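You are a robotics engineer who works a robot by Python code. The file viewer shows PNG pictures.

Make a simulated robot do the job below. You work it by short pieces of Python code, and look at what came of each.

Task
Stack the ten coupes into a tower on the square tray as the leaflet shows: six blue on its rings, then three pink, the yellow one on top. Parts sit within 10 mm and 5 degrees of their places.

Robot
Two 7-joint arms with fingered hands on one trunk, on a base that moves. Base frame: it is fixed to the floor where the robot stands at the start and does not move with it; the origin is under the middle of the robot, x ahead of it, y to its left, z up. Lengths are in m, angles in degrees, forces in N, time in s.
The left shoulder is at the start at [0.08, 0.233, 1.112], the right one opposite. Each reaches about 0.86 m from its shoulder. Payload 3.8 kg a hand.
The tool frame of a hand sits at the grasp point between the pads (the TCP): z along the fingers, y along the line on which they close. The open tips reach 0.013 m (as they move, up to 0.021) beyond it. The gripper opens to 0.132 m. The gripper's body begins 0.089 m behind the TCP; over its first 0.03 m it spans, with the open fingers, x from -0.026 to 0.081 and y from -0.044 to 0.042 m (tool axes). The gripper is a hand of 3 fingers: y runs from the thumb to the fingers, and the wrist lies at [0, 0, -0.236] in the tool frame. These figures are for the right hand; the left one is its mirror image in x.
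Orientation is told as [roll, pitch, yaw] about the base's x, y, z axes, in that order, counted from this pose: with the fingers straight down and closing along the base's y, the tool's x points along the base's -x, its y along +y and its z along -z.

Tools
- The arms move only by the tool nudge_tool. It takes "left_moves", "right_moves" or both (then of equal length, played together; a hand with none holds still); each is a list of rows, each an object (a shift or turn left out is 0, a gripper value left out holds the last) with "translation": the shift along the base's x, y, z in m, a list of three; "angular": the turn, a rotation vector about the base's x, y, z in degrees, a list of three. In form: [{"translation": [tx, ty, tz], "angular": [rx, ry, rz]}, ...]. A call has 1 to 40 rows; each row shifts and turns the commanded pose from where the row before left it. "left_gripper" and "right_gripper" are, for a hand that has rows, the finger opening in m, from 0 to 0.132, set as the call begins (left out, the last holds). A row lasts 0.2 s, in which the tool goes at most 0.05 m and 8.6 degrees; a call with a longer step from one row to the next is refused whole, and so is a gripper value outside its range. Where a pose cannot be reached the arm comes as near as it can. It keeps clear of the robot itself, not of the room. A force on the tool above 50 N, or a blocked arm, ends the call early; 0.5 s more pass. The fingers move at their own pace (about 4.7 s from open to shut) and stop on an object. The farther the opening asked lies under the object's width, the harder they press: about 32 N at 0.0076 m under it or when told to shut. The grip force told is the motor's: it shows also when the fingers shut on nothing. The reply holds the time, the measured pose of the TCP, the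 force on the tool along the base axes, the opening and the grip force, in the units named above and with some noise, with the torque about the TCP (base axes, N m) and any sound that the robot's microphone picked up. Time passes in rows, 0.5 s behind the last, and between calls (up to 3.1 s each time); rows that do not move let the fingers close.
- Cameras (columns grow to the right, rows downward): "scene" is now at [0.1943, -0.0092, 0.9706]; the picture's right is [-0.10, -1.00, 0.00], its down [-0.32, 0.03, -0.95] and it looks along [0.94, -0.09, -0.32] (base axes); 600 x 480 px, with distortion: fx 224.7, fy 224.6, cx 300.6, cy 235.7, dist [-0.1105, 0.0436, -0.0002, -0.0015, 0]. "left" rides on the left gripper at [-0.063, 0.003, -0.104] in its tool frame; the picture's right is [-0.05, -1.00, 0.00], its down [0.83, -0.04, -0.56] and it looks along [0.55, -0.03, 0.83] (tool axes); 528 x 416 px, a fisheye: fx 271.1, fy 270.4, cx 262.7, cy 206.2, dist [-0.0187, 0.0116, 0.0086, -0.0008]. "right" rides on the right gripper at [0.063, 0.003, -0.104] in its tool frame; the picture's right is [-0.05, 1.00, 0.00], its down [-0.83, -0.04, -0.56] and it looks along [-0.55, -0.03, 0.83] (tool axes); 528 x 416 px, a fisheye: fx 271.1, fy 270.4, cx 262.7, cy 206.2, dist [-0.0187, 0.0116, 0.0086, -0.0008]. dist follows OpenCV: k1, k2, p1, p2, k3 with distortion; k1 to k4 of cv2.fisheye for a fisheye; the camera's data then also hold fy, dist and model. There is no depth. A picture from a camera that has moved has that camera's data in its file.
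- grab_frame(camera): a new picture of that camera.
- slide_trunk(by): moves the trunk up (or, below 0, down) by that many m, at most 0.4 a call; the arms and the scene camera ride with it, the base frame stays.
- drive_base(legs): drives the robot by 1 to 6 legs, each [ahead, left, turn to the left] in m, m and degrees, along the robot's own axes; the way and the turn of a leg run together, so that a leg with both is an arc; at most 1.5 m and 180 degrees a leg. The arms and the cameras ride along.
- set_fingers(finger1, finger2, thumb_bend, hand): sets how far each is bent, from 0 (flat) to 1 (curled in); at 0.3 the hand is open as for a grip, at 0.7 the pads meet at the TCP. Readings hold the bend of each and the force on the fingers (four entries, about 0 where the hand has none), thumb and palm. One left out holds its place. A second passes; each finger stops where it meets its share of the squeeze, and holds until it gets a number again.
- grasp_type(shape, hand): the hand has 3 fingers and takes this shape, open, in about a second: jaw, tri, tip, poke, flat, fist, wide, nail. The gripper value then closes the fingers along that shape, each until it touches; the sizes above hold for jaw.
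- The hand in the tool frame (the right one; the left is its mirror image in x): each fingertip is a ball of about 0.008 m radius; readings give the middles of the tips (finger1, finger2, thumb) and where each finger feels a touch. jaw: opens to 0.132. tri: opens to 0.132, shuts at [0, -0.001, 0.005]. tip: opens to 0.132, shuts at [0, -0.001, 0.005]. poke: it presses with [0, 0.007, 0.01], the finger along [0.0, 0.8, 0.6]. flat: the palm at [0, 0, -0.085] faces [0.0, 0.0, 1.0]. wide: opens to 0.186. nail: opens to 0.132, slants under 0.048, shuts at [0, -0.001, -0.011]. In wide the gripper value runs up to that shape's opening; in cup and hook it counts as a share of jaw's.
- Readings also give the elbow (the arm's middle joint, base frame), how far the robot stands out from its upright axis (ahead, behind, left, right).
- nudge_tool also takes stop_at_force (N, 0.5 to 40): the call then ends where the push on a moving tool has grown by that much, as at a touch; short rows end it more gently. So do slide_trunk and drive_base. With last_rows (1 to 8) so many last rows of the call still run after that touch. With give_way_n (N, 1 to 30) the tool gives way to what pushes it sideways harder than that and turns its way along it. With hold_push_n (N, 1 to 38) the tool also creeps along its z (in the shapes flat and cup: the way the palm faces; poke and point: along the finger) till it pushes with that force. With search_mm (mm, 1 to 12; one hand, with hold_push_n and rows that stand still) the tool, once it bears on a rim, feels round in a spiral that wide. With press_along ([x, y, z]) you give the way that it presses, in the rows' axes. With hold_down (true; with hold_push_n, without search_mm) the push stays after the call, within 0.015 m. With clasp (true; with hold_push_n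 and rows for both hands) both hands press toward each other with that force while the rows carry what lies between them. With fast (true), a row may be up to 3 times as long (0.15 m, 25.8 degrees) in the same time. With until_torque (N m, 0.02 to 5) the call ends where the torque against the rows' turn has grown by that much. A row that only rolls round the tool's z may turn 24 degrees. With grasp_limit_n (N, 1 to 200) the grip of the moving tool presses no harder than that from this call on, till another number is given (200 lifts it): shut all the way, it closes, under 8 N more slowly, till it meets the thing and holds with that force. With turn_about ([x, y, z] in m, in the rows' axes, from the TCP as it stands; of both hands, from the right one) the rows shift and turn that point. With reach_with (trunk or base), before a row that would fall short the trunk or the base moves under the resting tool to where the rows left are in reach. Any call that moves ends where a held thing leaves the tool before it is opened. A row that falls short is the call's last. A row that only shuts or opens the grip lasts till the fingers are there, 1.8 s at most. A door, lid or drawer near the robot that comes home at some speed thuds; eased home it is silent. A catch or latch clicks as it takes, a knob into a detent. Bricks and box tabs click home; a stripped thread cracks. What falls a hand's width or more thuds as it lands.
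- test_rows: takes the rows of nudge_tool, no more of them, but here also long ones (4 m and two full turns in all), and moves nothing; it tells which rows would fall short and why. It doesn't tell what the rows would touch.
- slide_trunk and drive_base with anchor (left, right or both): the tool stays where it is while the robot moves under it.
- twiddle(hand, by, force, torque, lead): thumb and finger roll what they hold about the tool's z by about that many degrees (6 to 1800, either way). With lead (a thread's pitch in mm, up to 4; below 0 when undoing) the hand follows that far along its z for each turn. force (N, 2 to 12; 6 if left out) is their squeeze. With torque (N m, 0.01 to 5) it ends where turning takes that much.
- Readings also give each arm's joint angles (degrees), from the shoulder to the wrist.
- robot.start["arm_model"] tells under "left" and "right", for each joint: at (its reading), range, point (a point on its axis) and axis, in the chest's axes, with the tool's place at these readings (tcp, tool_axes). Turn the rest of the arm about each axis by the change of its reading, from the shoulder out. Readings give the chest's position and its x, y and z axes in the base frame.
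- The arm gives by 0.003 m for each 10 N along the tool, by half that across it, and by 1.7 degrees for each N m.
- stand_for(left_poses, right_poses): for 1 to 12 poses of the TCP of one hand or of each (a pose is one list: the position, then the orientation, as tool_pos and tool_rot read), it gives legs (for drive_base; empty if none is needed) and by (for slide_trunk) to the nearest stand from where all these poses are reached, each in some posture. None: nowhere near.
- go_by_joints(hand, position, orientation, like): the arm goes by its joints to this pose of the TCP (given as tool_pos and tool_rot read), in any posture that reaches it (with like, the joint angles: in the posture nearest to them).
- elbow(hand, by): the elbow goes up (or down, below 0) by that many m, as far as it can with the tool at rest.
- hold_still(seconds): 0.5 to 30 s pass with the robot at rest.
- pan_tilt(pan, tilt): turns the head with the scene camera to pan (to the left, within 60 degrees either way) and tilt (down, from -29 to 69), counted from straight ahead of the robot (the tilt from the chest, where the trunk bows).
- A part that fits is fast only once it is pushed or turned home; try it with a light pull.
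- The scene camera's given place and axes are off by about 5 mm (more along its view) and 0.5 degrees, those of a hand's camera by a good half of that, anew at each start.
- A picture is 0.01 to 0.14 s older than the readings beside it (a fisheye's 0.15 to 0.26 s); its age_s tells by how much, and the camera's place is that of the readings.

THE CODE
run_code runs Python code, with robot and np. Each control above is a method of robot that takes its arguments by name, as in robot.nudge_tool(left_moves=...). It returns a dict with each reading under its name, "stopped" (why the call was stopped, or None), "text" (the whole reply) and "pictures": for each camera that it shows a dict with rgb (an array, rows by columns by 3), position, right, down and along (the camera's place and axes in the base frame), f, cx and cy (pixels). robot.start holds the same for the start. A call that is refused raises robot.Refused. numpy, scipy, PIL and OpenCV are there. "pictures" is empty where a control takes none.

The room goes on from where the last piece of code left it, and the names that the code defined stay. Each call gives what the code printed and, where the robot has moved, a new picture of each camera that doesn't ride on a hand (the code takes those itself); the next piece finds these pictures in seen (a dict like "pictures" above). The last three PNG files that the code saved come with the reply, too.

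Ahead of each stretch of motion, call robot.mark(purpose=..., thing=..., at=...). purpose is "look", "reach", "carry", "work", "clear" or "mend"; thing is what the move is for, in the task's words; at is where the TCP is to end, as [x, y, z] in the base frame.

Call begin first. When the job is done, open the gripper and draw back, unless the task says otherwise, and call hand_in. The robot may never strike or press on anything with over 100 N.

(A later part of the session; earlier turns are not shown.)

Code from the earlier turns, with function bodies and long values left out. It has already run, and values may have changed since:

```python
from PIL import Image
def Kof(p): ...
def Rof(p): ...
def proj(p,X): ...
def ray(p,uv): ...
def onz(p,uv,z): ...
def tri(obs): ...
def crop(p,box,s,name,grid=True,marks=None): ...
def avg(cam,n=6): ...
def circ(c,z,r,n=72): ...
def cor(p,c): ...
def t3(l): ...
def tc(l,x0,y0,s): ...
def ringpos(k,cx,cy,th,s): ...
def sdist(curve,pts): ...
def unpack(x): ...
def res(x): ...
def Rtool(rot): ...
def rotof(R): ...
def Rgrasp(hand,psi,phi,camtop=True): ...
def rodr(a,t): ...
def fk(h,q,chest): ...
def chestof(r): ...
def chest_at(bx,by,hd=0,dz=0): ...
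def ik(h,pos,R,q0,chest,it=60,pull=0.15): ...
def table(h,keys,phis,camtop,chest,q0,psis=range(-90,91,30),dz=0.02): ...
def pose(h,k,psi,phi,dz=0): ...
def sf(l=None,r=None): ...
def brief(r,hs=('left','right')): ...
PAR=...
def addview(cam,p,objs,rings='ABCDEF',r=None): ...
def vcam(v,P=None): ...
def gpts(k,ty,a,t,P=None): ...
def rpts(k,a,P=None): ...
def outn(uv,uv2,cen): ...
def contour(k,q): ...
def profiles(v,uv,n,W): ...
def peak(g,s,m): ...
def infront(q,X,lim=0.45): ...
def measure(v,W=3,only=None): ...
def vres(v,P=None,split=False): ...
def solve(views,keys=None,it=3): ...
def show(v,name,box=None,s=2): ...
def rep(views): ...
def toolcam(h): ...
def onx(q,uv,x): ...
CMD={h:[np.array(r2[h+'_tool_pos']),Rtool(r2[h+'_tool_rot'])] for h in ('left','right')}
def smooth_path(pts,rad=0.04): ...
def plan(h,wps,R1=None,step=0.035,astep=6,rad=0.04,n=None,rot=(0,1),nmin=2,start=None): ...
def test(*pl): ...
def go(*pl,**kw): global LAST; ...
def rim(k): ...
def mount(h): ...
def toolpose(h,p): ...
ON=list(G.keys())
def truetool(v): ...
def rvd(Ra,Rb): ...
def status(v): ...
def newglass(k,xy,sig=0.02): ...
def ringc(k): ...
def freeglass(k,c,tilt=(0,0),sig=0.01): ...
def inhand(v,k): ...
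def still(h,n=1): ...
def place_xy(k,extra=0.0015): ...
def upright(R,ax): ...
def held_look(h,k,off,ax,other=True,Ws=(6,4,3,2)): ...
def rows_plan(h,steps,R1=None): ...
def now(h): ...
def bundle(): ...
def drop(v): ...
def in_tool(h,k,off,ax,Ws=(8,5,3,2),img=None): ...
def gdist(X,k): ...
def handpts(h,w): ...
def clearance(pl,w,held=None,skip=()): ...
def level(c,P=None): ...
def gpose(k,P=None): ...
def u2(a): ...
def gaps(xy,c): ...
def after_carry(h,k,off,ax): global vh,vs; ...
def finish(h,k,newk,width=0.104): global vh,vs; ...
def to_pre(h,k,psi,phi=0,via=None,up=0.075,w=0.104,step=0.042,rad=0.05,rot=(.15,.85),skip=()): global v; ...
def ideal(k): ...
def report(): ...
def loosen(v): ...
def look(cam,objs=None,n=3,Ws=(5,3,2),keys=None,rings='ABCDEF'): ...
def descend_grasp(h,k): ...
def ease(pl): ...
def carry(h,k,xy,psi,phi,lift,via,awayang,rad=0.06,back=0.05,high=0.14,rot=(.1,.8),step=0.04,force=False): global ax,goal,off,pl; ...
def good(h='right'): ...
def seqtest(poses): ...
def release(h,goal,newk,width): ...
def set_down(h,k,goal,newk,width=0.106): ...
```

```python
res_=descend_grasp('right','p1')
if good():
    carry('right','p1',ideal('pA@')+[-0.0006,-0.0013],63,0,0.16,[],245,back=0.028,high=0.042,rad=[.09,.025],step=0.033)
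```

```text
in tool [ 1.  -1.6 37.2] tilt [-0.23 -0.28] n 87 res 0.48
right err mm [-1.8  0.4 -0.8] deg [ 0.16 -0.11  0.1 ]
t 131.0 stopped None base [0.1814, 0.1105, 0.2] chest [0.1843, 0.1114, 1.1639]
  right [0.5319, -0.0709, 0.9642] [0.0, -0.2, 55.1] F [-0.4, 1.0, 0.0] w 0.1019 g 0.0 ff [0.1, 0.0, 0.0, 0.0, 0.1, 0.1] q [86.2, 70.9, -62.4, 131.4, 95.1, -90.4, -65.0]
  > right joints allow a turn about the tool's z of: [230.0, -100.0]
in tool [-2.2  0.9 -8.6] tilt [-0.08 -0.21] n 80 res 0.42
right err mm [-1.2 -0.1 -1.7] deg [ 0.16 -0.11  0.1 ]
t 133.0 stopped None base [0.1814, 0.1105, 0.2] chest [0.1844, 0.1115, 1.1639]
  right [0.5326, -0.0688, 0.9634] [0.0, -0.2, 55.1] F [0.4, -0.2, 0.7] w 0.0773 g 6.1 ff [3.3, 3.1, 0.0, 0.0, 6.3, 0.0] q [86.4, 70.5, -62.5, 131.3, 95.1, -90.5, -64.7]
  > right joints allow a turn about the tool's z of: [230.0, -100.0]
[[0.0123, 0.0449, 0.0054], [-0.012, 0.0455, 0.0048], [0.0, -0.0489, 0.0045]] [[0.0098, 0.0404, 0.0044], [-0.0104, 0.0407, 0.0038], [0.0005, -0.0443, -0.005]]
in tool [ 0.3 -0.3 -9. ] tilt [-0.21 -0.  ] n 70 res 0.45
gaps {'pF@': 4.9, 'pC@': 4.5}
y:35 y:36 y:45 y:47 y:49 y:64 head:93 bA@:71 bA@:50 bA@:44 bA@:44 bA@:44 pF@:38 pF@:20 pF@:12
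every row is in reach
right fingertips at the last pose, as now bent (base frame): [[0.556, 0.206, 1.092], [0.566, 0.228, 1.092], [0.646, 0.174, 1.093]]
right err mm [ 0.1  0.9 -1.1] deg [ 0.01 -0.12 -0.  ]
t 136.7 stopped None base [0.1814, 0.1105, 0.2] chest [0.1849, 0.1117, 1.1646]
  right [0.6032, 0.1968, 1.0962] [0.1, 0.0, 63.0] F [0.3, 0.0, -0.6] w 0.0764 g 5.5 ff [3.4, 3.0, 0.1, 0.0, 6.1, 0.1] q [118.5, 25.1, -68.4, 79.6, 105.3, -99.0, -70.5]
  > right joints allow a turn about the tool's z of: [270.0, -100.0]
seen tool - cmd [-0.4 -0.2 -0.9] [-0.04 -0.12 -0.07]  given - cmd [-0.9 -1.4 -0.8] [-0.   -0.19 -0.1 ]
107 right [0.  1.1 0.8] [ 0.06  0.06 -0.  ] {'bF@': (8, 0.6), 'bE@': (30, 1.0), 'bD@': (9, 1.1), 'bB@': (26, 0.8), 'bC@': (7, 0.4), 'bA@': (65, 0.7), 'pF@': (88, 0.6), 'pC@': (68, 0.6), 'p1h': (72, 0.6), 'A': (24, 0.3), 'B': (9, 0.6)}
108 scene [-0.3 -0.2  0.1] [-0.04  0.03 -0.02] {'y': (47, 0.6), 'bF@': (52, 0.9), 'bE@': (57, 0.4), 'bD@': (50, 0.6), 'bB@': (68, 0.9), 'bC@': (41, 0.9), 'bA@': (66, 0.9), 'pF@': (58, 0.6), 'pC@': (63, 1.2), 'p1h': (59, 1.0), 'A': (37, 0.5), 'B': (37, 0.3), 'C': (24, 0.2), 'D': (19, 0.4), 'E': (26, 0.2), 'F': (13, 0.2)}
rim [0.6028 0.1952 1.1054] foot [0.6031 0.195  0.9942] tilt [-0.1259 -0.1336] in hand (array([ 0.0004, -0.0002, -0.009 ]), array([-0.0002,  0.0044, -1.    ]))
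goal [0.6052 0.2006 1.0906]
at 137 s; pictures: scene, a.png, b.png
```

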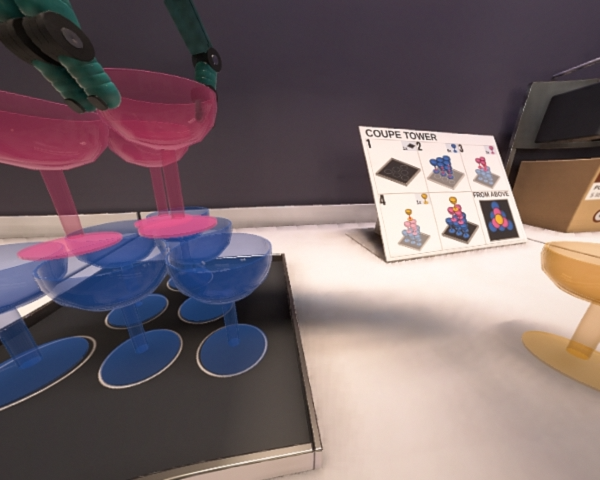

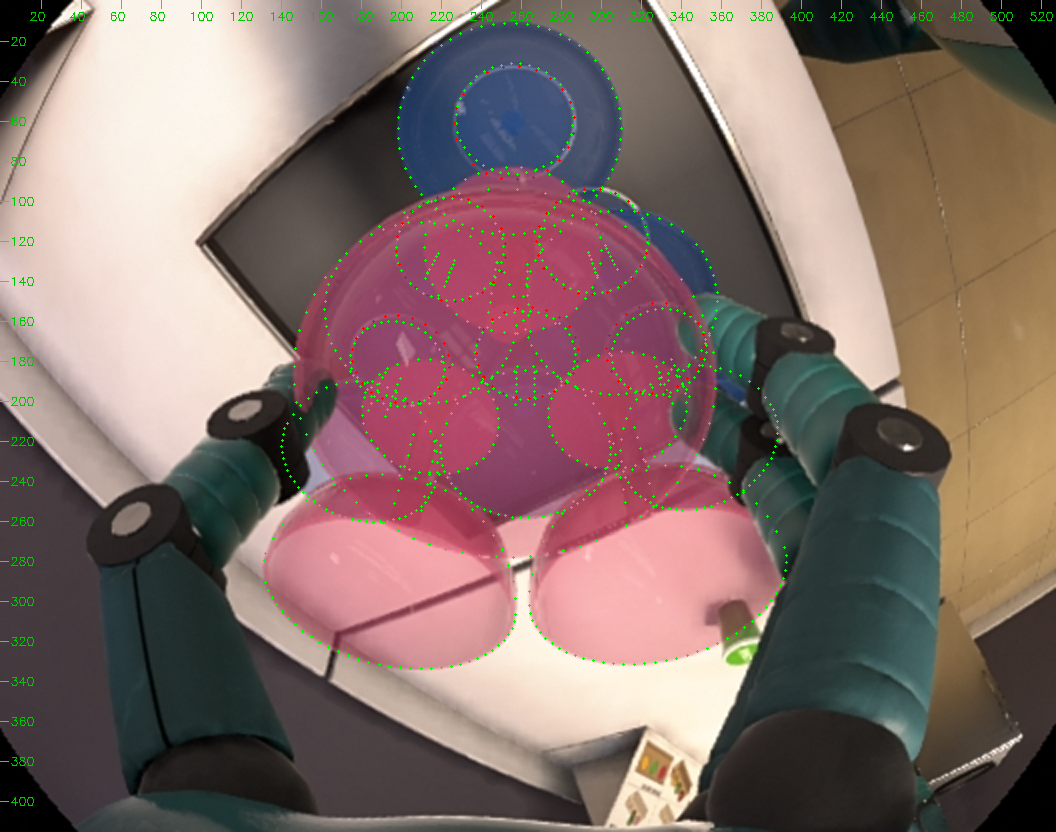

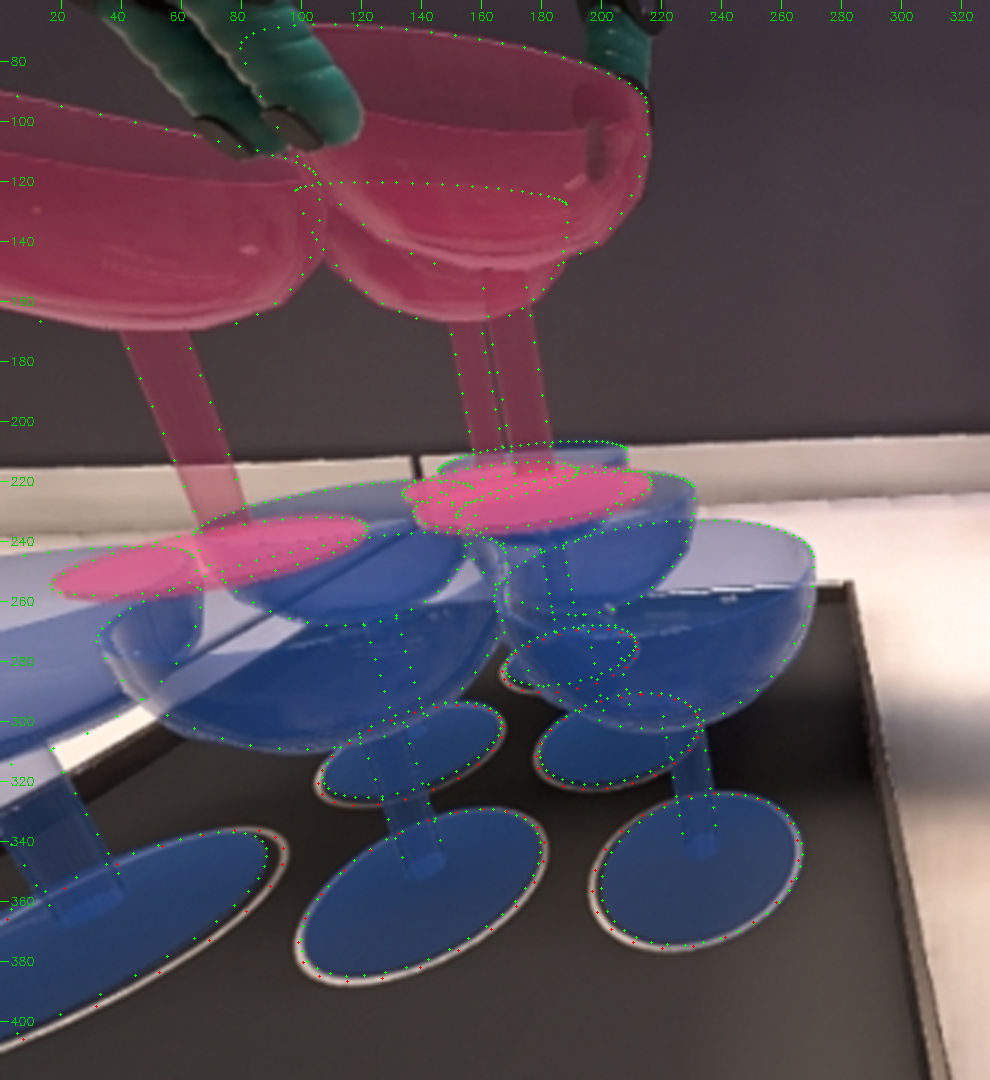

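```python
finish('right','p1h','pA@'); report()
```

```text
seen tool - cmd [-0.4 -0.3 -0.9] [-0.02 -0.13 -0.07]  given - cmd [-0.9 -1.4 -0.8] [-0.   -0.19 -0.1 ]
109 right [0.  1.  0.8] [ 0.04  0.06 -0.01] {'bF@': (8, 0.5), 'bE@': (29, 1.0), 'bD@': (9, 1.4), 'bB@': (28, 0.8), 'bC@': (8, 0.5), 'bA@': (64, 0.6), 'pF@': (88, 0.6), 'pC@': (71, 0.7), 'p1h': (71, 0.6), 'A': (23, 0.3), 'B': (9, 0.5)}
110 scene [-0.3 -0.1  0.1] [-0.03  0.04 -0.02] {'y': (47, 0.6), 'bF@': (51, 0.8), 'bE@': (56, 0.4), 'bD@': (49, 0.6), 'bB@': (67, 1.0), 'bC@': (41, 0.8), 'bA@': (65, 0.9), 'pF@': (58, 0.6), 'pC@': (65, 1.2), 'p1h': (61, 1.0), 'A': (37, 0.5), 'B': (37, 0.3), 'C': (24, 0.2), 'D': (19, 0.4), 'E': (26, 0.2), 'F': (13, 0.3)}
rim [0.6028 0.1952 1.1054] foot [0.6031 0.195  0.9942] tilt [-0.1164 -0.1441] in hand (array([ 0.0004, -0.0002, -0.009 ]), array([-0.0003,  0.0045, -1.    ]))
goal [0.6052 0.2006 1.0906]
right err mm [-1.7 -0.1  2.3] deg [ 0.01 -0.12 -0.  ]
t 138.9 stopped stopped in row 8 (right hand): the force on the tool changed by as much as was asked; the commanded pose now lies on the row's line, as far along as the tool got base [0.1814, 0.1105, 0.2] chest [0.1849, 0.1116, 1.1646]
  right [0.6037, 0.2014, 1.0814] [0.1, 0.0, 63.0] F [-0.3, 0.9, 0.5] w 0.0763 g 5.7 ff [3.4, 2.9, 0.0, 0.0, 6.0, 0.1] q [117.4, 24.0, -69.0, 79.5, 104.1, -97.9, -70.3]
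  > right joints allow a turn about the tool's z of: [270.0, -100.0]
  > stopped in row 8 (right hand): the force on the tool changed by as much as was asked; the commanded pose now lies on the row's line, as far along as the tool got
moved [  1.2   7.5 -15.5] expected [  2.3   5.5 -14.9]
right err mm [-0.6 -1.9  0.3] deg [ 0.01 -0.12 -0.  ]
t 140.4 stopped None base [0.1814, 0.1105, 0.2] chest [0.1849, 0.1117, 1.1646]
  right [0.6037, 0.2015, 1.0813] [0.1, 0.0, 63.0] F [-0.7, 1.3, -0.1] w 0.1037 g 0.1 ff [0.1, 0.0, 0.0, 0.0, 0.0, 0.0] q [117.4, 24.0, -69.0, 79.5, 104.1, -97.9, -70.3]
  > right joints allow a turn about the tool's z of: [270.0, -100.0]
seen tool - cmd [-0.2 -1.8  0.4] [-0.03 -0.13 -0.02]  given - cmd [-0.8 -1.3 -0.1] [ 0.09 -0.16  0.  ]
111 right [-0.7  0.4 -0.5] [ 0.12 -0.04  0.01] {'bF@': (22, 0.7), 'bE@': (36, 1.3), 'bD@': (20, 1.1), 'bB@': (35, 0.6), 'bC@': (14, 0.5), 'bA@': (60, 0.4), 'pF@': (94, 0.6), 'pC@': (75, 0.6), 'pA@': (68, 0.6), 'A': (26, 0.3), 'B': (11, 0.5)}
112 scene [-0.3 -0.   0.1] [-0.01  0.03 -0.02] {'y': (47, 0.6), 'bF@': (55, 0.8), 'bE@': (53, 0.5), 'bD@': (54, 0.6), 'bB@': (62, 0.9), 'bC@': (40, 0.9), 'bA@': (62, 0.8), 'pF@': (74, 0.7), 'pC@': (57, 1.1), 'pA@': (83, 1.1), 'A': (37, 0.5), 'B': (37, 0.3), 'C': (24, 0.2), 'D': (19, 0.4), 'E': (25, 0.3), 'F': (13, 0.3)}
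from goal [-0.9  0.3]
{'bF@': (3.3, 1.0), 'bE@': (1.7, 0.3), 'bD@': (0.4, -0.4), 'bB@': (-0.8, -0.3), 'bC@': (-1.2, 2.9), 'bA@': (-1.5, -2.4), 'pF@': (2.2, -0.5), 'pC@': (0.4, 1.2), 'pA@': (-1.5, -1.0)}
at 140 s; pictures: scene, a.png, b.png
```

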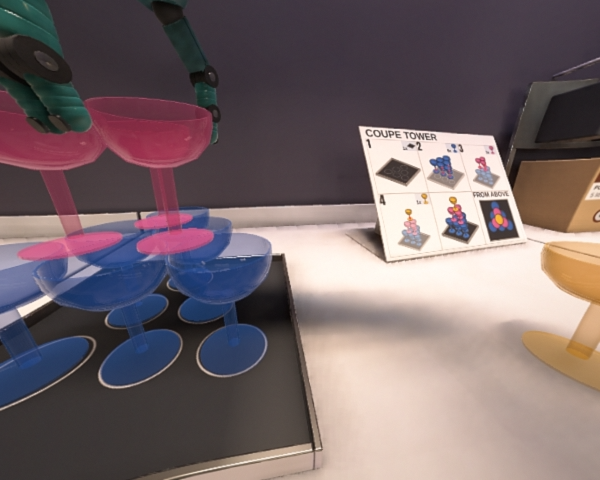

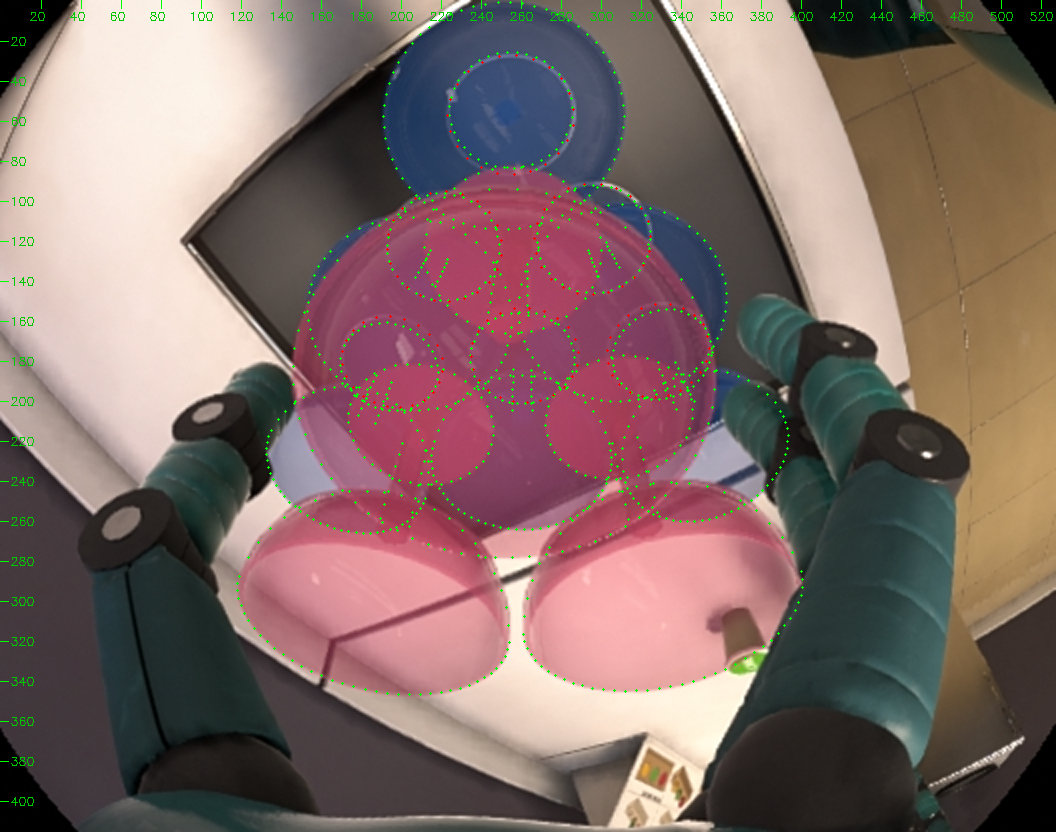

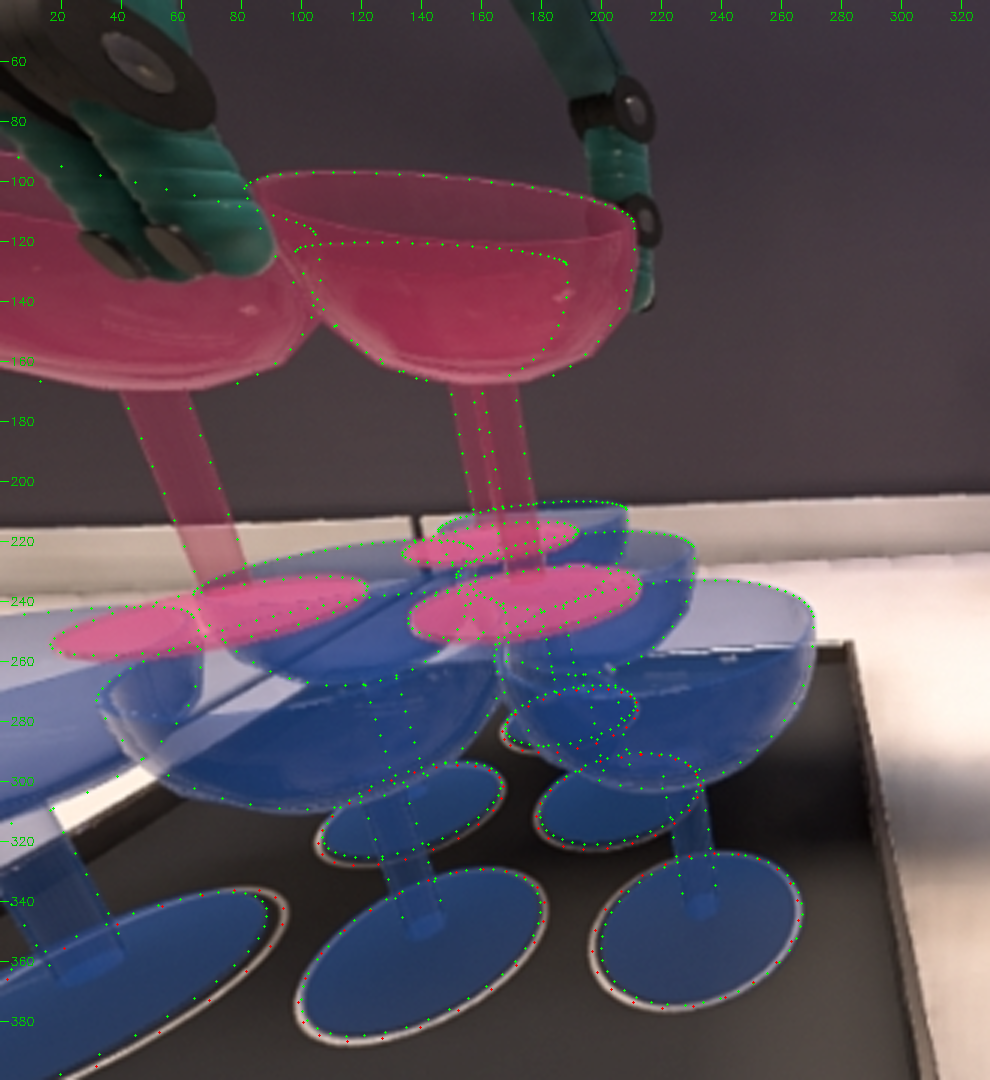

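```python
to_pre('right','y',66,phi=12,up=0.075,via=[np.array([0.585,0.08,1.153])],rad=[.04,.07,.05],step=0.036,rot=(.2,.9))
```

```text
pA@:9 pA@:9 pA@:25 pA@:47 pA@:52 pA@:58 pA@:73 pA@:95 head:97 head:102 head:110 y:110 y:91 y:76 y:53 y:32 y:22
every row is in reach
right fingertips at the last pose, as now bent (base frame): [[0.473, -0.182, 0.997], [0.483, -0.16, 1.002], [0.588, -0.221, 1.0]]
right err mm [-1.1 -0.5  1.9] deg [-0.18  0.08 -0.2 ]
t 144.5 stopped None base [0.1814, 0.1105, 0.2] chest [0.1835, 0.1103, 1.1652]
  right [0.5313, -0.1961, 1.005] [0.0, -11.8, 65.8] F [0.0, 0.1, 0.4] w 0.1038 g 0.0 ff [0.0, 0.1, 0.0, 0.1, 0.0, 0.0] q [78.9, 106.5, -60.3, 131.0, 109.9, -71.8, -111.4]
  > right joints allow a turn about the tool's z of: [280.0, -60.0]
shape [0.034  0.0437 0.1112 0.0459 0.0056] tray [0.6295 0.2477 0.0481 0.0895 0.8662 0.0352] zt [0.8605 0.0006 0.0015] 
cams [ 0.0004  0.0011 -0.0008 -0.0053 -0.0032  0.0038] [ 0.0047  0.      0.0048  0.0029 -0.0003  0.    ] [ 0.0005  0.0009  0.0121 -0.0048  0.0011  0.0041]
seen tool - cmd [-2.  -2.5  1.4] [-0.03  0.04 -0.03]  given - cmd [-2.8 -2.1  1.6] [-0.17 -0.11 -0.09]
113 right [-1.3 -0.3  0.2] [-0.06  0.18  0.1 ] {'y': (94, 0.6), 'bF@': (89, 0.4), 'bE@': (60, 1.0), 'bD@': (80, 0.7), 'bB@': (69, 0.8), 'bC@': (45, 0.6), 'bA@': (60, 1.3), 'pF@': (58, 0.7), 'pC@': (43, 0.7), 'pA@': (60, 0.8), 'A': (35, 0.7), 'B': (23, 0.6), 'C': (16, 0.5), 'D': (29, 0.6), 'F': (34, 0.7)}
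114 scene [-0.2  0.1  0. ] [ 0.02  0.02 -0.01] {'y': (45, 0.7), 'bF@': (54, 0.9), 'bE@': (47, 0.3), 'bD@': (52, 0.6), 'bB@': (63, 0.9), 'bC@': (42, 0.7), 'bA@': (64, 0.9), 'pF@': (72, 0.7), 'pC@': (64, 0.9), 'pA@': (91, 1.0), 'A': (40, 0.4), 'B': (36, 0.3), 'C': (24, 0.2), 'D': (23, 0.3), 'E': (28, 0.3), 'F': (10, 0.3)}
[ 0.5347 -0.1911  0.9717]
{'bF@': (3.3, 1.0), 'bE@': (1.7, 0.3), 'bD@': (0.4, -0.3), 'bB@': (-0.8, -0.3), 'bC@': (-1.3, 2.9), 'bA@': (-1.5, -2.4), 'pF@': (2.2, -0.5), 'pC@': (0.3, 1.1), 'pA@': (-1.7, -1.3)}
at 144 s; pictures: scene, a.png
```

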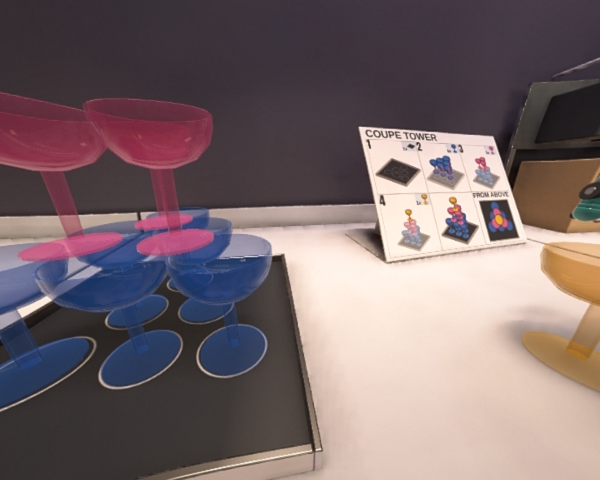

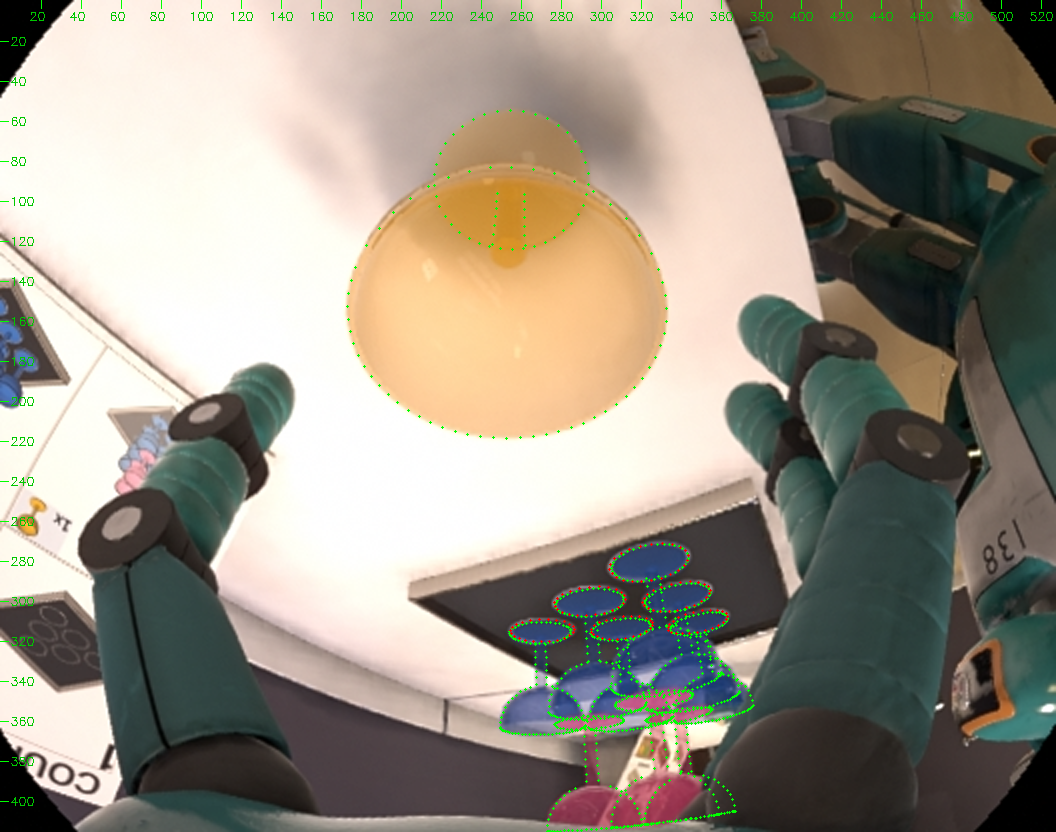

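```python
res_=descend_grasp('right','y')
if good():
    carry('right','y',ideal('yT@')+[0.0003,-0.0002],52,12,0.09,[np.array([0.595,0.06,1.238])],258,back=0.014,high=0.042,rad=[.06,.09,.025],step=0.034,rot=(.2,.85))
```

```text
in tool [-0.5 -1.1 33.4] tilt [-0.23 -0.32] n 99 res 0.44
right err mm [-0.2 -2.5  1.4] deg [-0.18  0.08 -0.2 ]
t 145.8 stopped None base [0.1814, 0.1105, 0.2] chest [0.1836, 0.1103, 1.1652]
  right [0.537, -0.1899, 0.9636] [0.0, -11.8, 65.8] F [-0.1, 1.1, 0.1] w 0.1038 g 0.0 ff [0.0, 0.0, 0.1, 0.0, 0.0, 0.1] q [74.6, 102.7, -62.7, 131.3, 103.3, -67.3, -108.9]
  > right joints allow a turn about the tool's z of: [280.0, -60.0]
in tool [-0.1  2.1 -7.6] tilt [-0.18 -0.25] n 89 res 0.47
right err mm [ 0.7 -0.9  1.9] deg [-0.18  0.08 -0.2 ]
t 147.9 stopped None base [0.1814, 0.1105, 0.2] chest [0.1836, 0.1103, 1.1652]
  right [0.5356, -0.1872, 0.9641] [0.0, -11.8, 65.8] F [0.3, 0.5, -0.3] w 0.0775 g 5.7 ff [3.3, 3.1, 0.0, 0.0, 6.5, 0.0] q [74.7, 102.7, -62.7, 131.7, 103.1, -67.2, -108.4]
  > right joints allow a turn about the tool's z of: [280.0, -60.0]
[[0.012, 0.0461, 0.0051], [-0.0119, 0.0467, 0.005], [-0.0004, -0.0496, 0.0038]] [[0.0095, 0.0402, 0.0044], [-0.0116, 0.0406, 0.004], [-0.001, -0.044, -0.0062]]
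in tool [ 0.4  0.2 -9.1] tilt [-0.43 -0.37] n 76 res 0.57
gaps {}
head:198 head:195 head:191 head:182 head:169 head:156 head:147 head:142 head:141 bA@:137 pA@:117 pA@:91 pA@:66 pA@:48 pA@:43 pA@:44 pA@:44 pA@:40 pA@:24 pA@:14
every row is in reach
right fingertips at the last pose, as now bent (base frame): [[0.587, 0.264, 1.201], [0.601, 0.283, 1.206], [0.669, 0.215, 1.205]]
right err mm [ 1.3 -0.4  0.9] deg [ 0.05 -0.07 -0.08]
t 152.6 stopped None base [0.1814, 0.1105, 0.2] chest [0.1839, 0.1102, 1.1649]
  right [0.631, 0.2455, 1.2081] [0.1, -11.4, 51.9] F [-0.5, -1.0, -0.7] w 0.0775 g 5.9 ff [3.4, 3.4, 0.0, 0.0, 6.6, 0.0] q [130.3, 21.8, -66.1, 62.8, 107.1, -97.6, -67.4]
  > right joints allow a turn about the tool's z of: [260.0, -100.0]
seen tool - cmd [ 0.9 -2.9  0.9] [-0.01 -0.03 -0.13]  given - cmd [-0.3 -1.9  0.4] [-0.06  0.03 -0.17]
118 right [-1.6  0.2 -0.4] [-0.08  0.02 -0.04] {'bF@': (36, 0.5), 'bE@': (7, 0.7), 'bD@': (35, 0.6), 'bB@': (42, 1.0), 'bC@': (52, 0.6), 'bA@': (14, 0.5), 'pF@': (47, 0.5), 'pC@': (72, 0.6), 'pA@': (56, 0.5), 'yh': (71, 0.5), 'B': (8, 0.3), 'C': (12, 0.2), 'F': (6, 0.2)}
119 scene [-0.2 -0.2  0.1] [-0.01  0.03 -0.04] {'bF@': (57, 0.8), 'bE@': (53, 0.7), 'bD@': (53, 0.6), 'bB@': (62, 0.8), 'bC@': (44, 0.9), 'bA@': (65, 0.9), 'pF@': (69, 0.8), 'pC@': (62, 1.1), 'pA@': (89, 1.0), 'yh': (44, 0.6), 'A': (38, 0.3), 'B': (37, 0.3), 'C': (24, 0.2), 'D': (19, 0.3), 'E': (22, 0.3), 'F': (10, 0.2)}
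rim [0.6304 0.2424 1.2166] foot [0.6296 0.2414 1.1054] tilt [-0.5296  0.4425] in hand (array([-0.0011, -0.0002, -0.0084]), array([-0.2082,  0.0012, -0.9781]))
goal [0.6298 0.2475 1.2032]
at 153 s; pictures: scene, a.png, b.png
```

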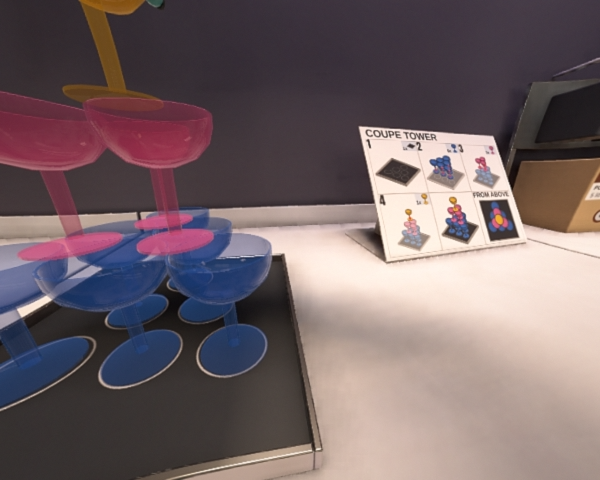

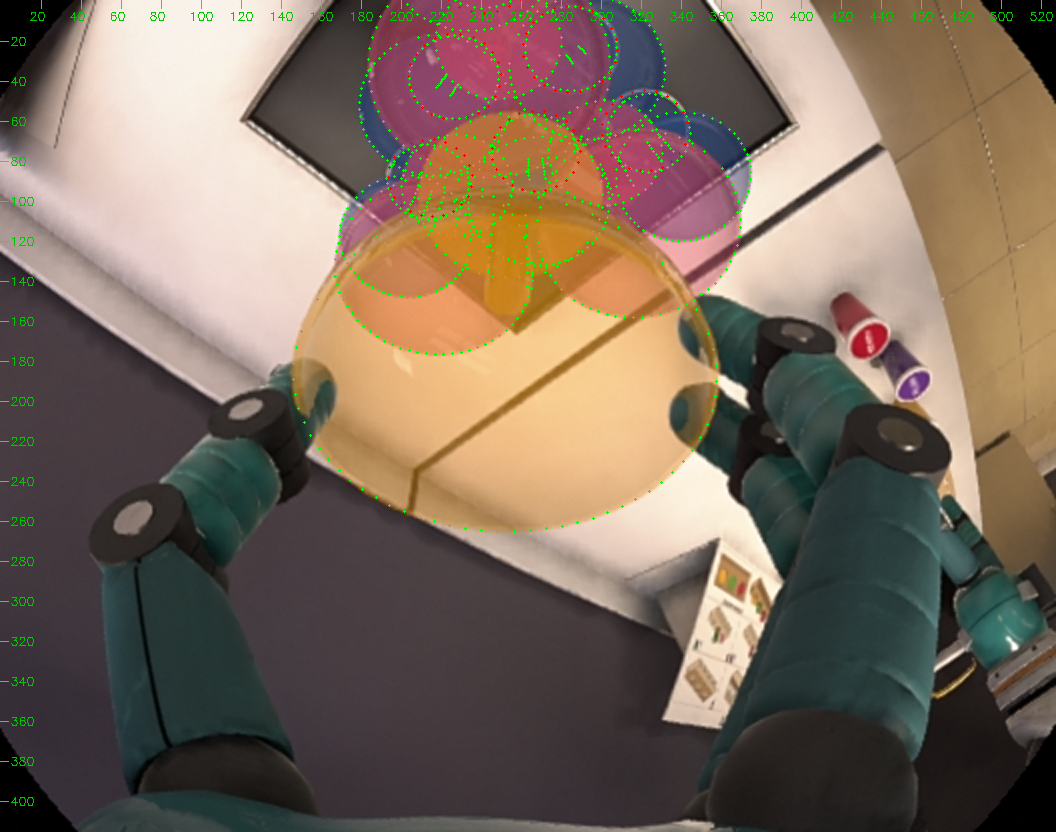

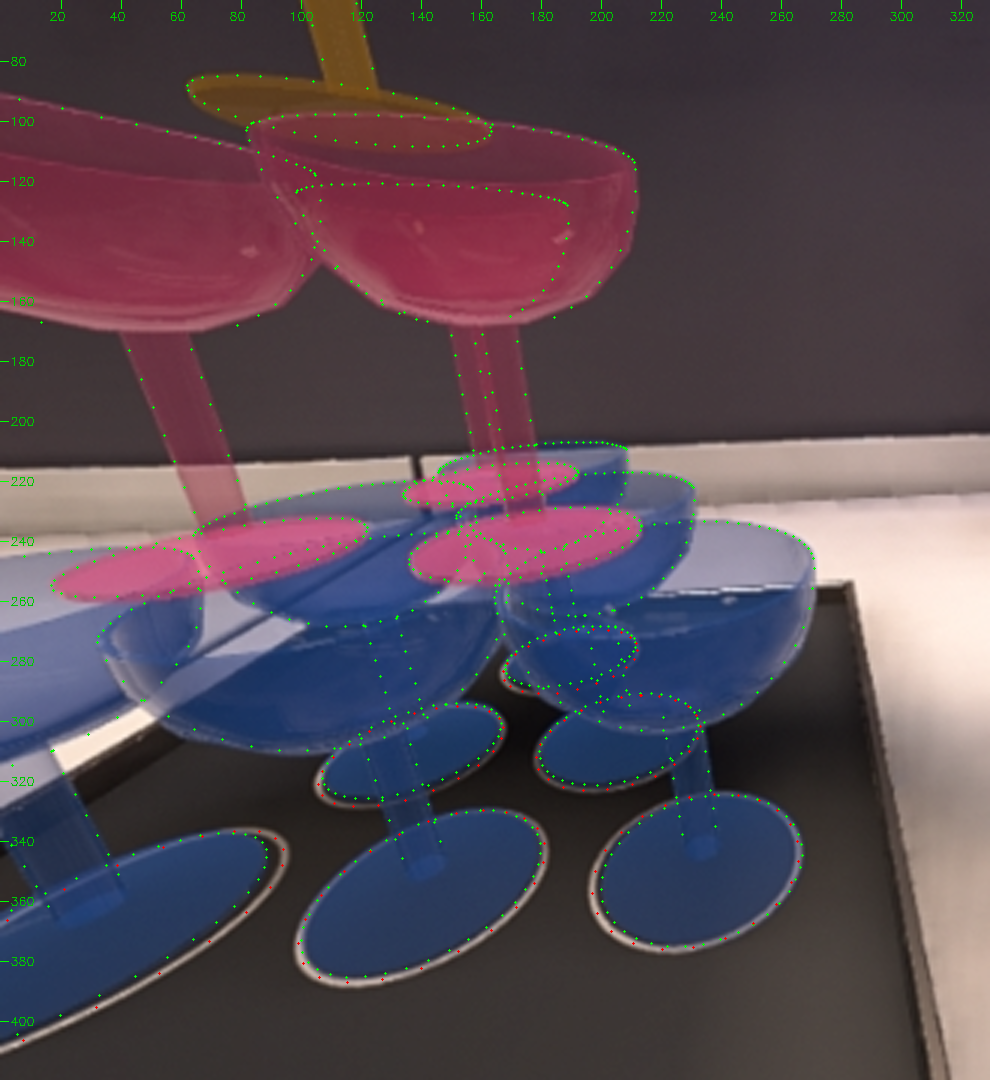

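```python
finish('right','yh','yT@',width=0.114); report()
```

```text
seen tool - cmd [ 0.9 -2.9  0.9] [-0.02 -0.03 -0.13]  given - cmd [-0.3 -1.9  0.4] [-0.06  0.03 -0.17]
120 right [-1.5  0.3 -0.4] [-0.08  0.01 -0.04] {'bF@': (35, 0.5), 'bE@': (5, 2.6), 'bD@': (32, 0.7), 'bB@': (41, 1.2), 'bC@': (57, 0.6), 'bA@': (14, 0.5), 'pF@': (45, 0.5), 'pC@': (68, 0.6), 'pA@': (54, 0.5), 'yh': (69, 0.6), 'B': (8, 0.2), 'C': (12, 0.2), 'F': (5, 0.3)}
121 scene [-0.2 -0.3  0.1] [-0.02  0.03 -0.04] {'bF@': (52, 0.8), 'bE@': (52, 0.6), 'bD@': (55, 0.6), 'bB@': (58, 0.8), 'bC@': (42, 0.8), 'bA@': (66, 0.9), 'pF@': (69, 0.8), 'pC@': (65, 1.2), 'pA@': (90, 1.0), 'yh': (43, 0.7), 'A': (38, 0.3), 'B': (37, 0.4), 'C': (24, 0.2), 'D': (19, 0.3), 'E': (22, 0.3), 'F': (10, 0.3)}
rim [0.6304 0.2424 1.2166] foot [0.6296 0.2414 1.1054] tilt [-0.5128  0.4217] in hand (array([-0.001 , -0.0002, -0.0084]), array([-0.2077,  0.0012, -0.9782]))
goal [0.6298 0.2475 1.2032]
right err mm [-0.9 -3.1  5.6] deg [ 0.12  0.01 -0.06]
t 155.0 stopped stopped in row 9 (right hand): the force on the tool changed by as much as was asked; the commanded pose now lies on the row's line, as far along as the tool got base [0.1814, 0.1105, 0.2] chest [0.1838, 0.1102, 1.1648]
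  right [0.6286, 0.2484, 1.196] [0.2, -11.4, 51.9] F [0.3, -0.1, -0.6] w 0.0775 g 6.0 ff [3.4, 3.3, 0.1, 0.0, 6.6, 0.1] q [129.0, 21.4, -66.3, 64.4, 106.3, -96.4, -66.2]
  > right joints allow a turn about the tool's z of: [260.0, -100.0]
  > stopped in row 9 (right hand): the force on the tool changed by as much as was asked; the commanded pose now lies on the row's line, as far along as the tool got
moved [ -0.4   3.9 -12.7] expected [ -0.2   5.6 -13.4]
right err mm [-0.8 -1.3  1. ] deg [ 0.05 -0.07 -0.08]
t 156.5 stopped None base [0.1814, 0.1105, 0.2] chest [0.1838, 0.1103, 1.1649]
  right [0.6285, 0.2486, 1.1959] [0.1, -11.4, 51.9] F [-0.2, 0.4, 0.5] w 0.1144 g 0.0 ff [0.1, 0.0, 0.0, 0.0, 0.0, 0.1] q [129.1, 21.4, -66.3, 64.4, 106.3, -96.4, -66.2]
  > right joints allow a turn about the tool's z of: [260.0, -100.0]
seen tool - cmd [ 0.3 -1.7 -0.7] [ 0.11 -0.08 -0.18]  given - cmd [-0.4 -1.8 -0.1] [-0.05  0.06 -0.09]
122 right [-0.3 -0.5  0.7] [-0.21 -0.07  0.06] {'bF@': (37, 0.7), 'bE@': (7, 4.5), 'bD@': (32, 0.4), 'bB@': (33, 1.4), 'bC@': (54, 0.7), 'bA@': (14, 0.9), 'pF@': (47, 0.4), 'pC@': (69, 0.5), 'pA@': (59, 0.5), 'yT@': (80, 0.5), 'B': (8, 0.3), 'C': (11, 0.2)}
123 scene [-0.2 -0.2  0. ] [-0.01  0.02 -0.05] {'bF@': (58, 0.8), 'bE@': (55, 0.7), 'bD@': (54, 0.6), 'bB@': (63, 0.8), 'bC@': (44, 1.0), 'bA@': (66, 0.9), 'pF@': (69, 0.9), 'pC@': (64, 1.1), 'pA@': (90, 1.1), 'yT@': (40, 0.8), 'A': (38, 0.3), 'B': (37, 0.3), 'C': (24, 0.2), 'D': (18, 0.3), 'E': (20, 0.3), 'F': (9, 0.3)}
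from goal [-0.9 -0.6]
{'bF@': (3.3, 1.0), 'bE@': (1.7, 0.3), 'bD@': (0.4, -0.3), 'bB@': (-0.8, -0.3), 'bC@': (-1.3, 2.9), 'bA@': (-1.5, -2.4), 'pF@': (2.2, -0.5), 'pC@': (0.3, 1.1), 'pA@': (-1.7, -1.3), 'yT@': (-0.6, -0.8)}
at 157 s; pictures: scene, a.png, b.png
```

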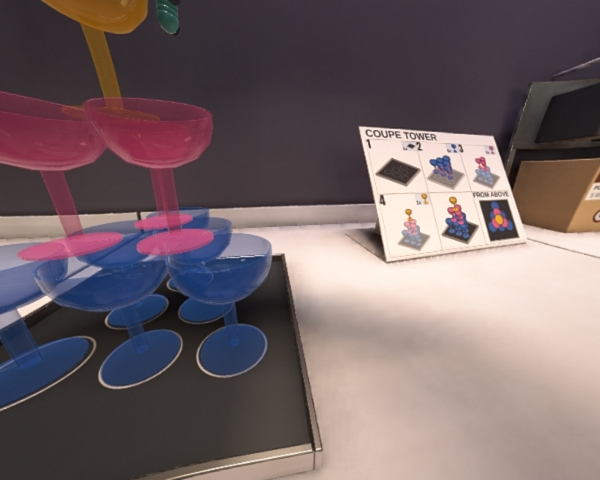

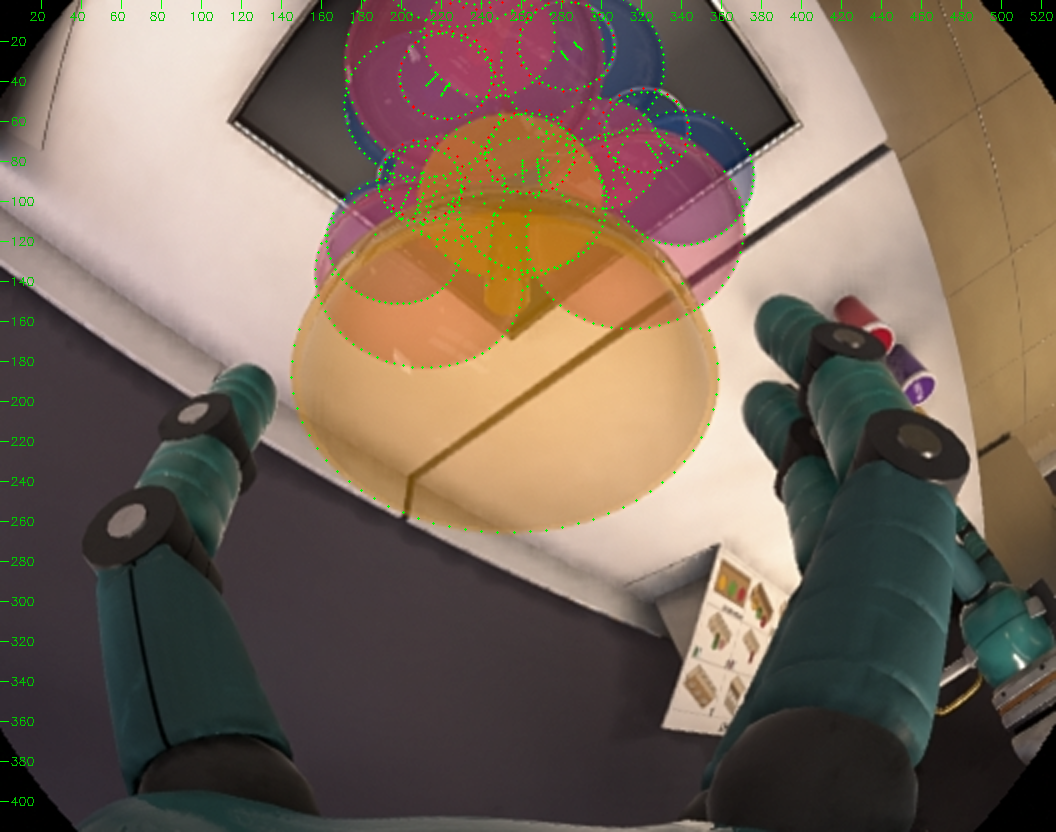

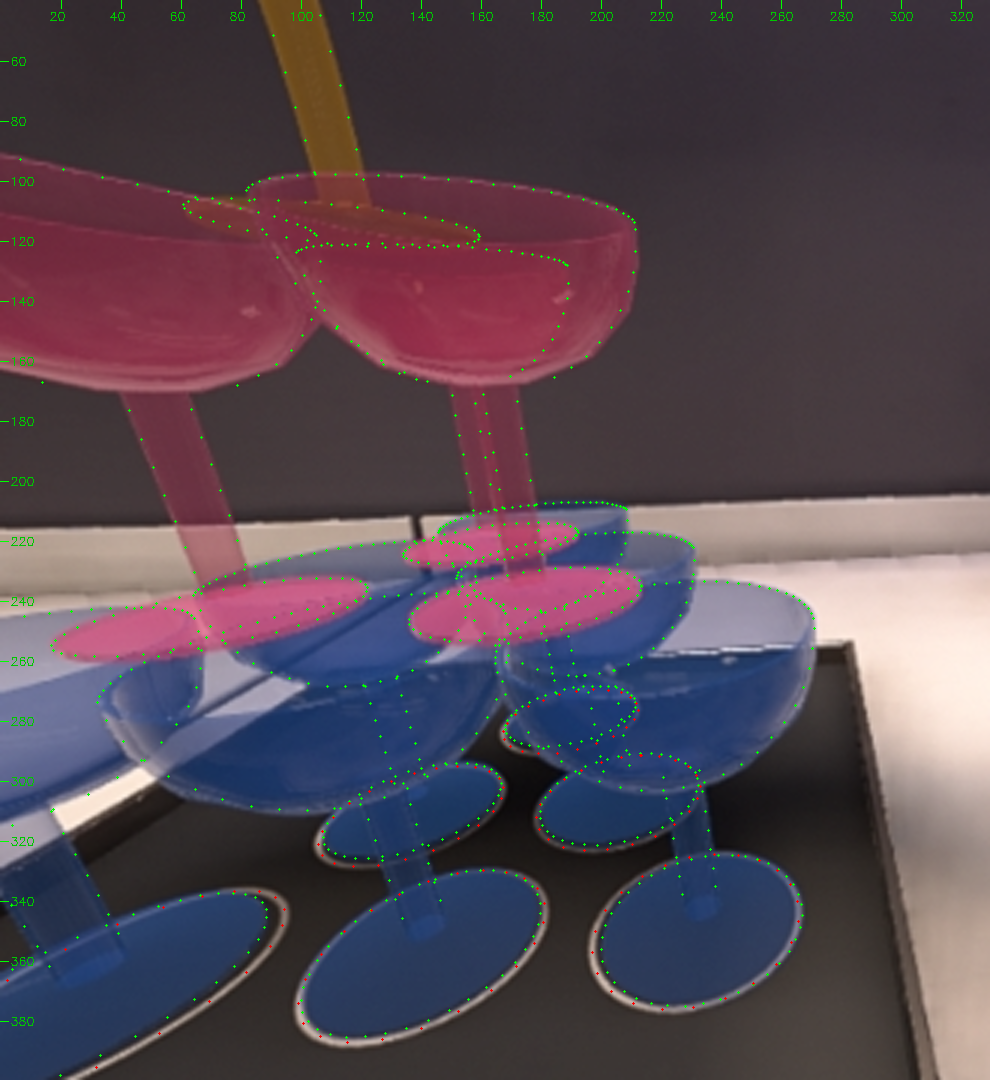

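```python
p0=CMD['right'][0]; end=np.array([0.56,-0.08,1.21])
pl=ease(plan('right',[p0+[0,0,0.068]-u2(52)*0.016,np.array([0.585,0.13,1.26]),end],Rgrasp('right',72,22,False),rad=[.035,.07],step=0.035,rot=(.25,1)))
cl=clearance(pl,0.114); o=test(pl)
if 'every row' in o['text'] and min(cl)>8:
    robot.mark(purpose='clear',thing='yellow coupe',at=[float(x) for x in end]); r=go(pl,right_gripper=0.132)
    fin=[look(c,n=4) for c in ('right','scene','left')]; rep(fin)
    # fresh free fit (place and tilt) of every coupe from the last three pictures only
    ks=[k.replace('@','_f') for k in ON]
    for k,kf in zip(ON,ks): freeglass(kf,rim(k))
    for v in fin:
        v['objs']=ks; v['E']={k:e for k,e in v['E'].items() if len(k)==1}
    for W in (4,3,2):
        for v in fin: measure(v,W)
        solve(fin,['g_'+k for k in ks])
    for k,kf in zip(ON,ks):
        o_,_=gpose(kf); print(k,'foot off mm',np.round((o_[:2]-ideal(k))*1000,1),'z',round(o_[2],4),'tilt',round(float(np.degrees(np.linalg.norm(PAR['g_'+kf][3:]))),2))
    crop(fin[0]['p'],(0,0,528,416),2,'a.png',grid=False); Image.open('a.png').rotate(180).save('a.png')
```

```text
yT@:12 yT@:14 yT@:25 yT@:45 yT@:52 yT@:61 yT@:77 yT@:98 yT@:124 head:136 head:138 head:143 head:151 head:157
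every row is in reach
right fingertips at the last pose, as now bent (base frame): [[0.496, -0.068, 1.199], [0.503, -0.047, 1.208], [0.624, -0.099, 1.206]]
right err mm [-0.1 -0.9 -0.8] deg [-0.07  0.12 -0.26]
t 160.0 stopped None base [0.1814, 0.1104, 0.2] chest [0.1837, 0.1103, 1.165]
  right [0.5599, -0.0809, 1.2092] [0.1, -21.9, 71.7] F [0.2, -0.5, -0.7] w 0.132 g 0.1 ff [0.0, 0.1, 0.0, 0.2, 0.0, 0.0] q [100.3, 82.7, -41.1, 112.0, 123.7, -96.6, -96.5]
  > right joints allow a turn about the tool's z of: [280.0, -80.0]
124 right [-0.1  0.5  0.4] [-0.09 -0.04 -0.03] {'bF@': (75, 0.6), 'bE@': (49, 0.7), 'bD@': (53, 1.3), 'bB@': (47, 1.1), 'bC@': (58, 0.5), 'bA@': (66, 1.3), 'pF@': (95, 0.4), 'pC@': (69, 0.4), 'pA@': (68, 0.4), 'yT@': (95, 0.7), 'A': (37, 0.3), 'C': (11, 0.5), 'D': (20, 0.4), 'F': (19, 0.5)}
125 scene [-0.3 -0.2  0. ] [-0.01  0.03 -0.05] {'bF@': (55, 0.8), 'bE@': (47, 0.5), 'bD@': (55, 0.5), 'bB@': (63, 0.8), 'bC@': (45, 0.8), 'bA@': (70, 0.9), 'pF@': (71, 0.8), 'pC@': (61, 1.0), 'pA@': (93, 1.1), 'yT@': (38, 0.8), 'A': (39, 0.4), 'B': (36, 0.3), 'C': (24, 0.2), 'D': (23, 0.3), 'E': (26, 0.2), 'F': (11, 0.4)}
126 left [ 1.1 -0.2 -0.1] [-0.04 -0.1   0.04] {'bF@': (41, 1.0), 'bE@': (51, 0.5), 'bD@': (31, 1.6), 'bB@': (48, 0.6), 'bC@': (68, 0.9), 'bA@': (30, 0.7), 'pC@': (29, 0.8), 'A': (6, 0.3), 'C': (37, 0.2), 'E': (28, 0.2), 'F': (34, 0.3)}
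bF@ foot off mm [3.3 0.8] z 0.8667 tilt 0.27
bE@ foot off mm [ 1.5 -0. ] z 0.8667 tilt 0.33
bD@ foot off mm [0.6 0.4] z 0.8668 tilt 0.4
bB@ foot off mm [-0.5 -0.1] z 0.8666 tilt 0.49
bC@ foot off mm [-1.2  3.1] z 0.8666 tilt 0.34
bA@ foot off mm [-1.2 -2.2] z 0.8666 tilt 0.36
pF@ foot off mm [ 2.7 -0.2] z 0.9789 tilt 0.45
pC@ foot off mm [0.2 0.9] z 0.9794 tilt 0.18
pA@ foot off mm [-1.9 -1.5] z 0.9796 tilt 0.18
yT@ foot off mm [-0.5 -0.5] z 1.092 tilt 0.19
at 160 s; pictures: scene, a.png
```

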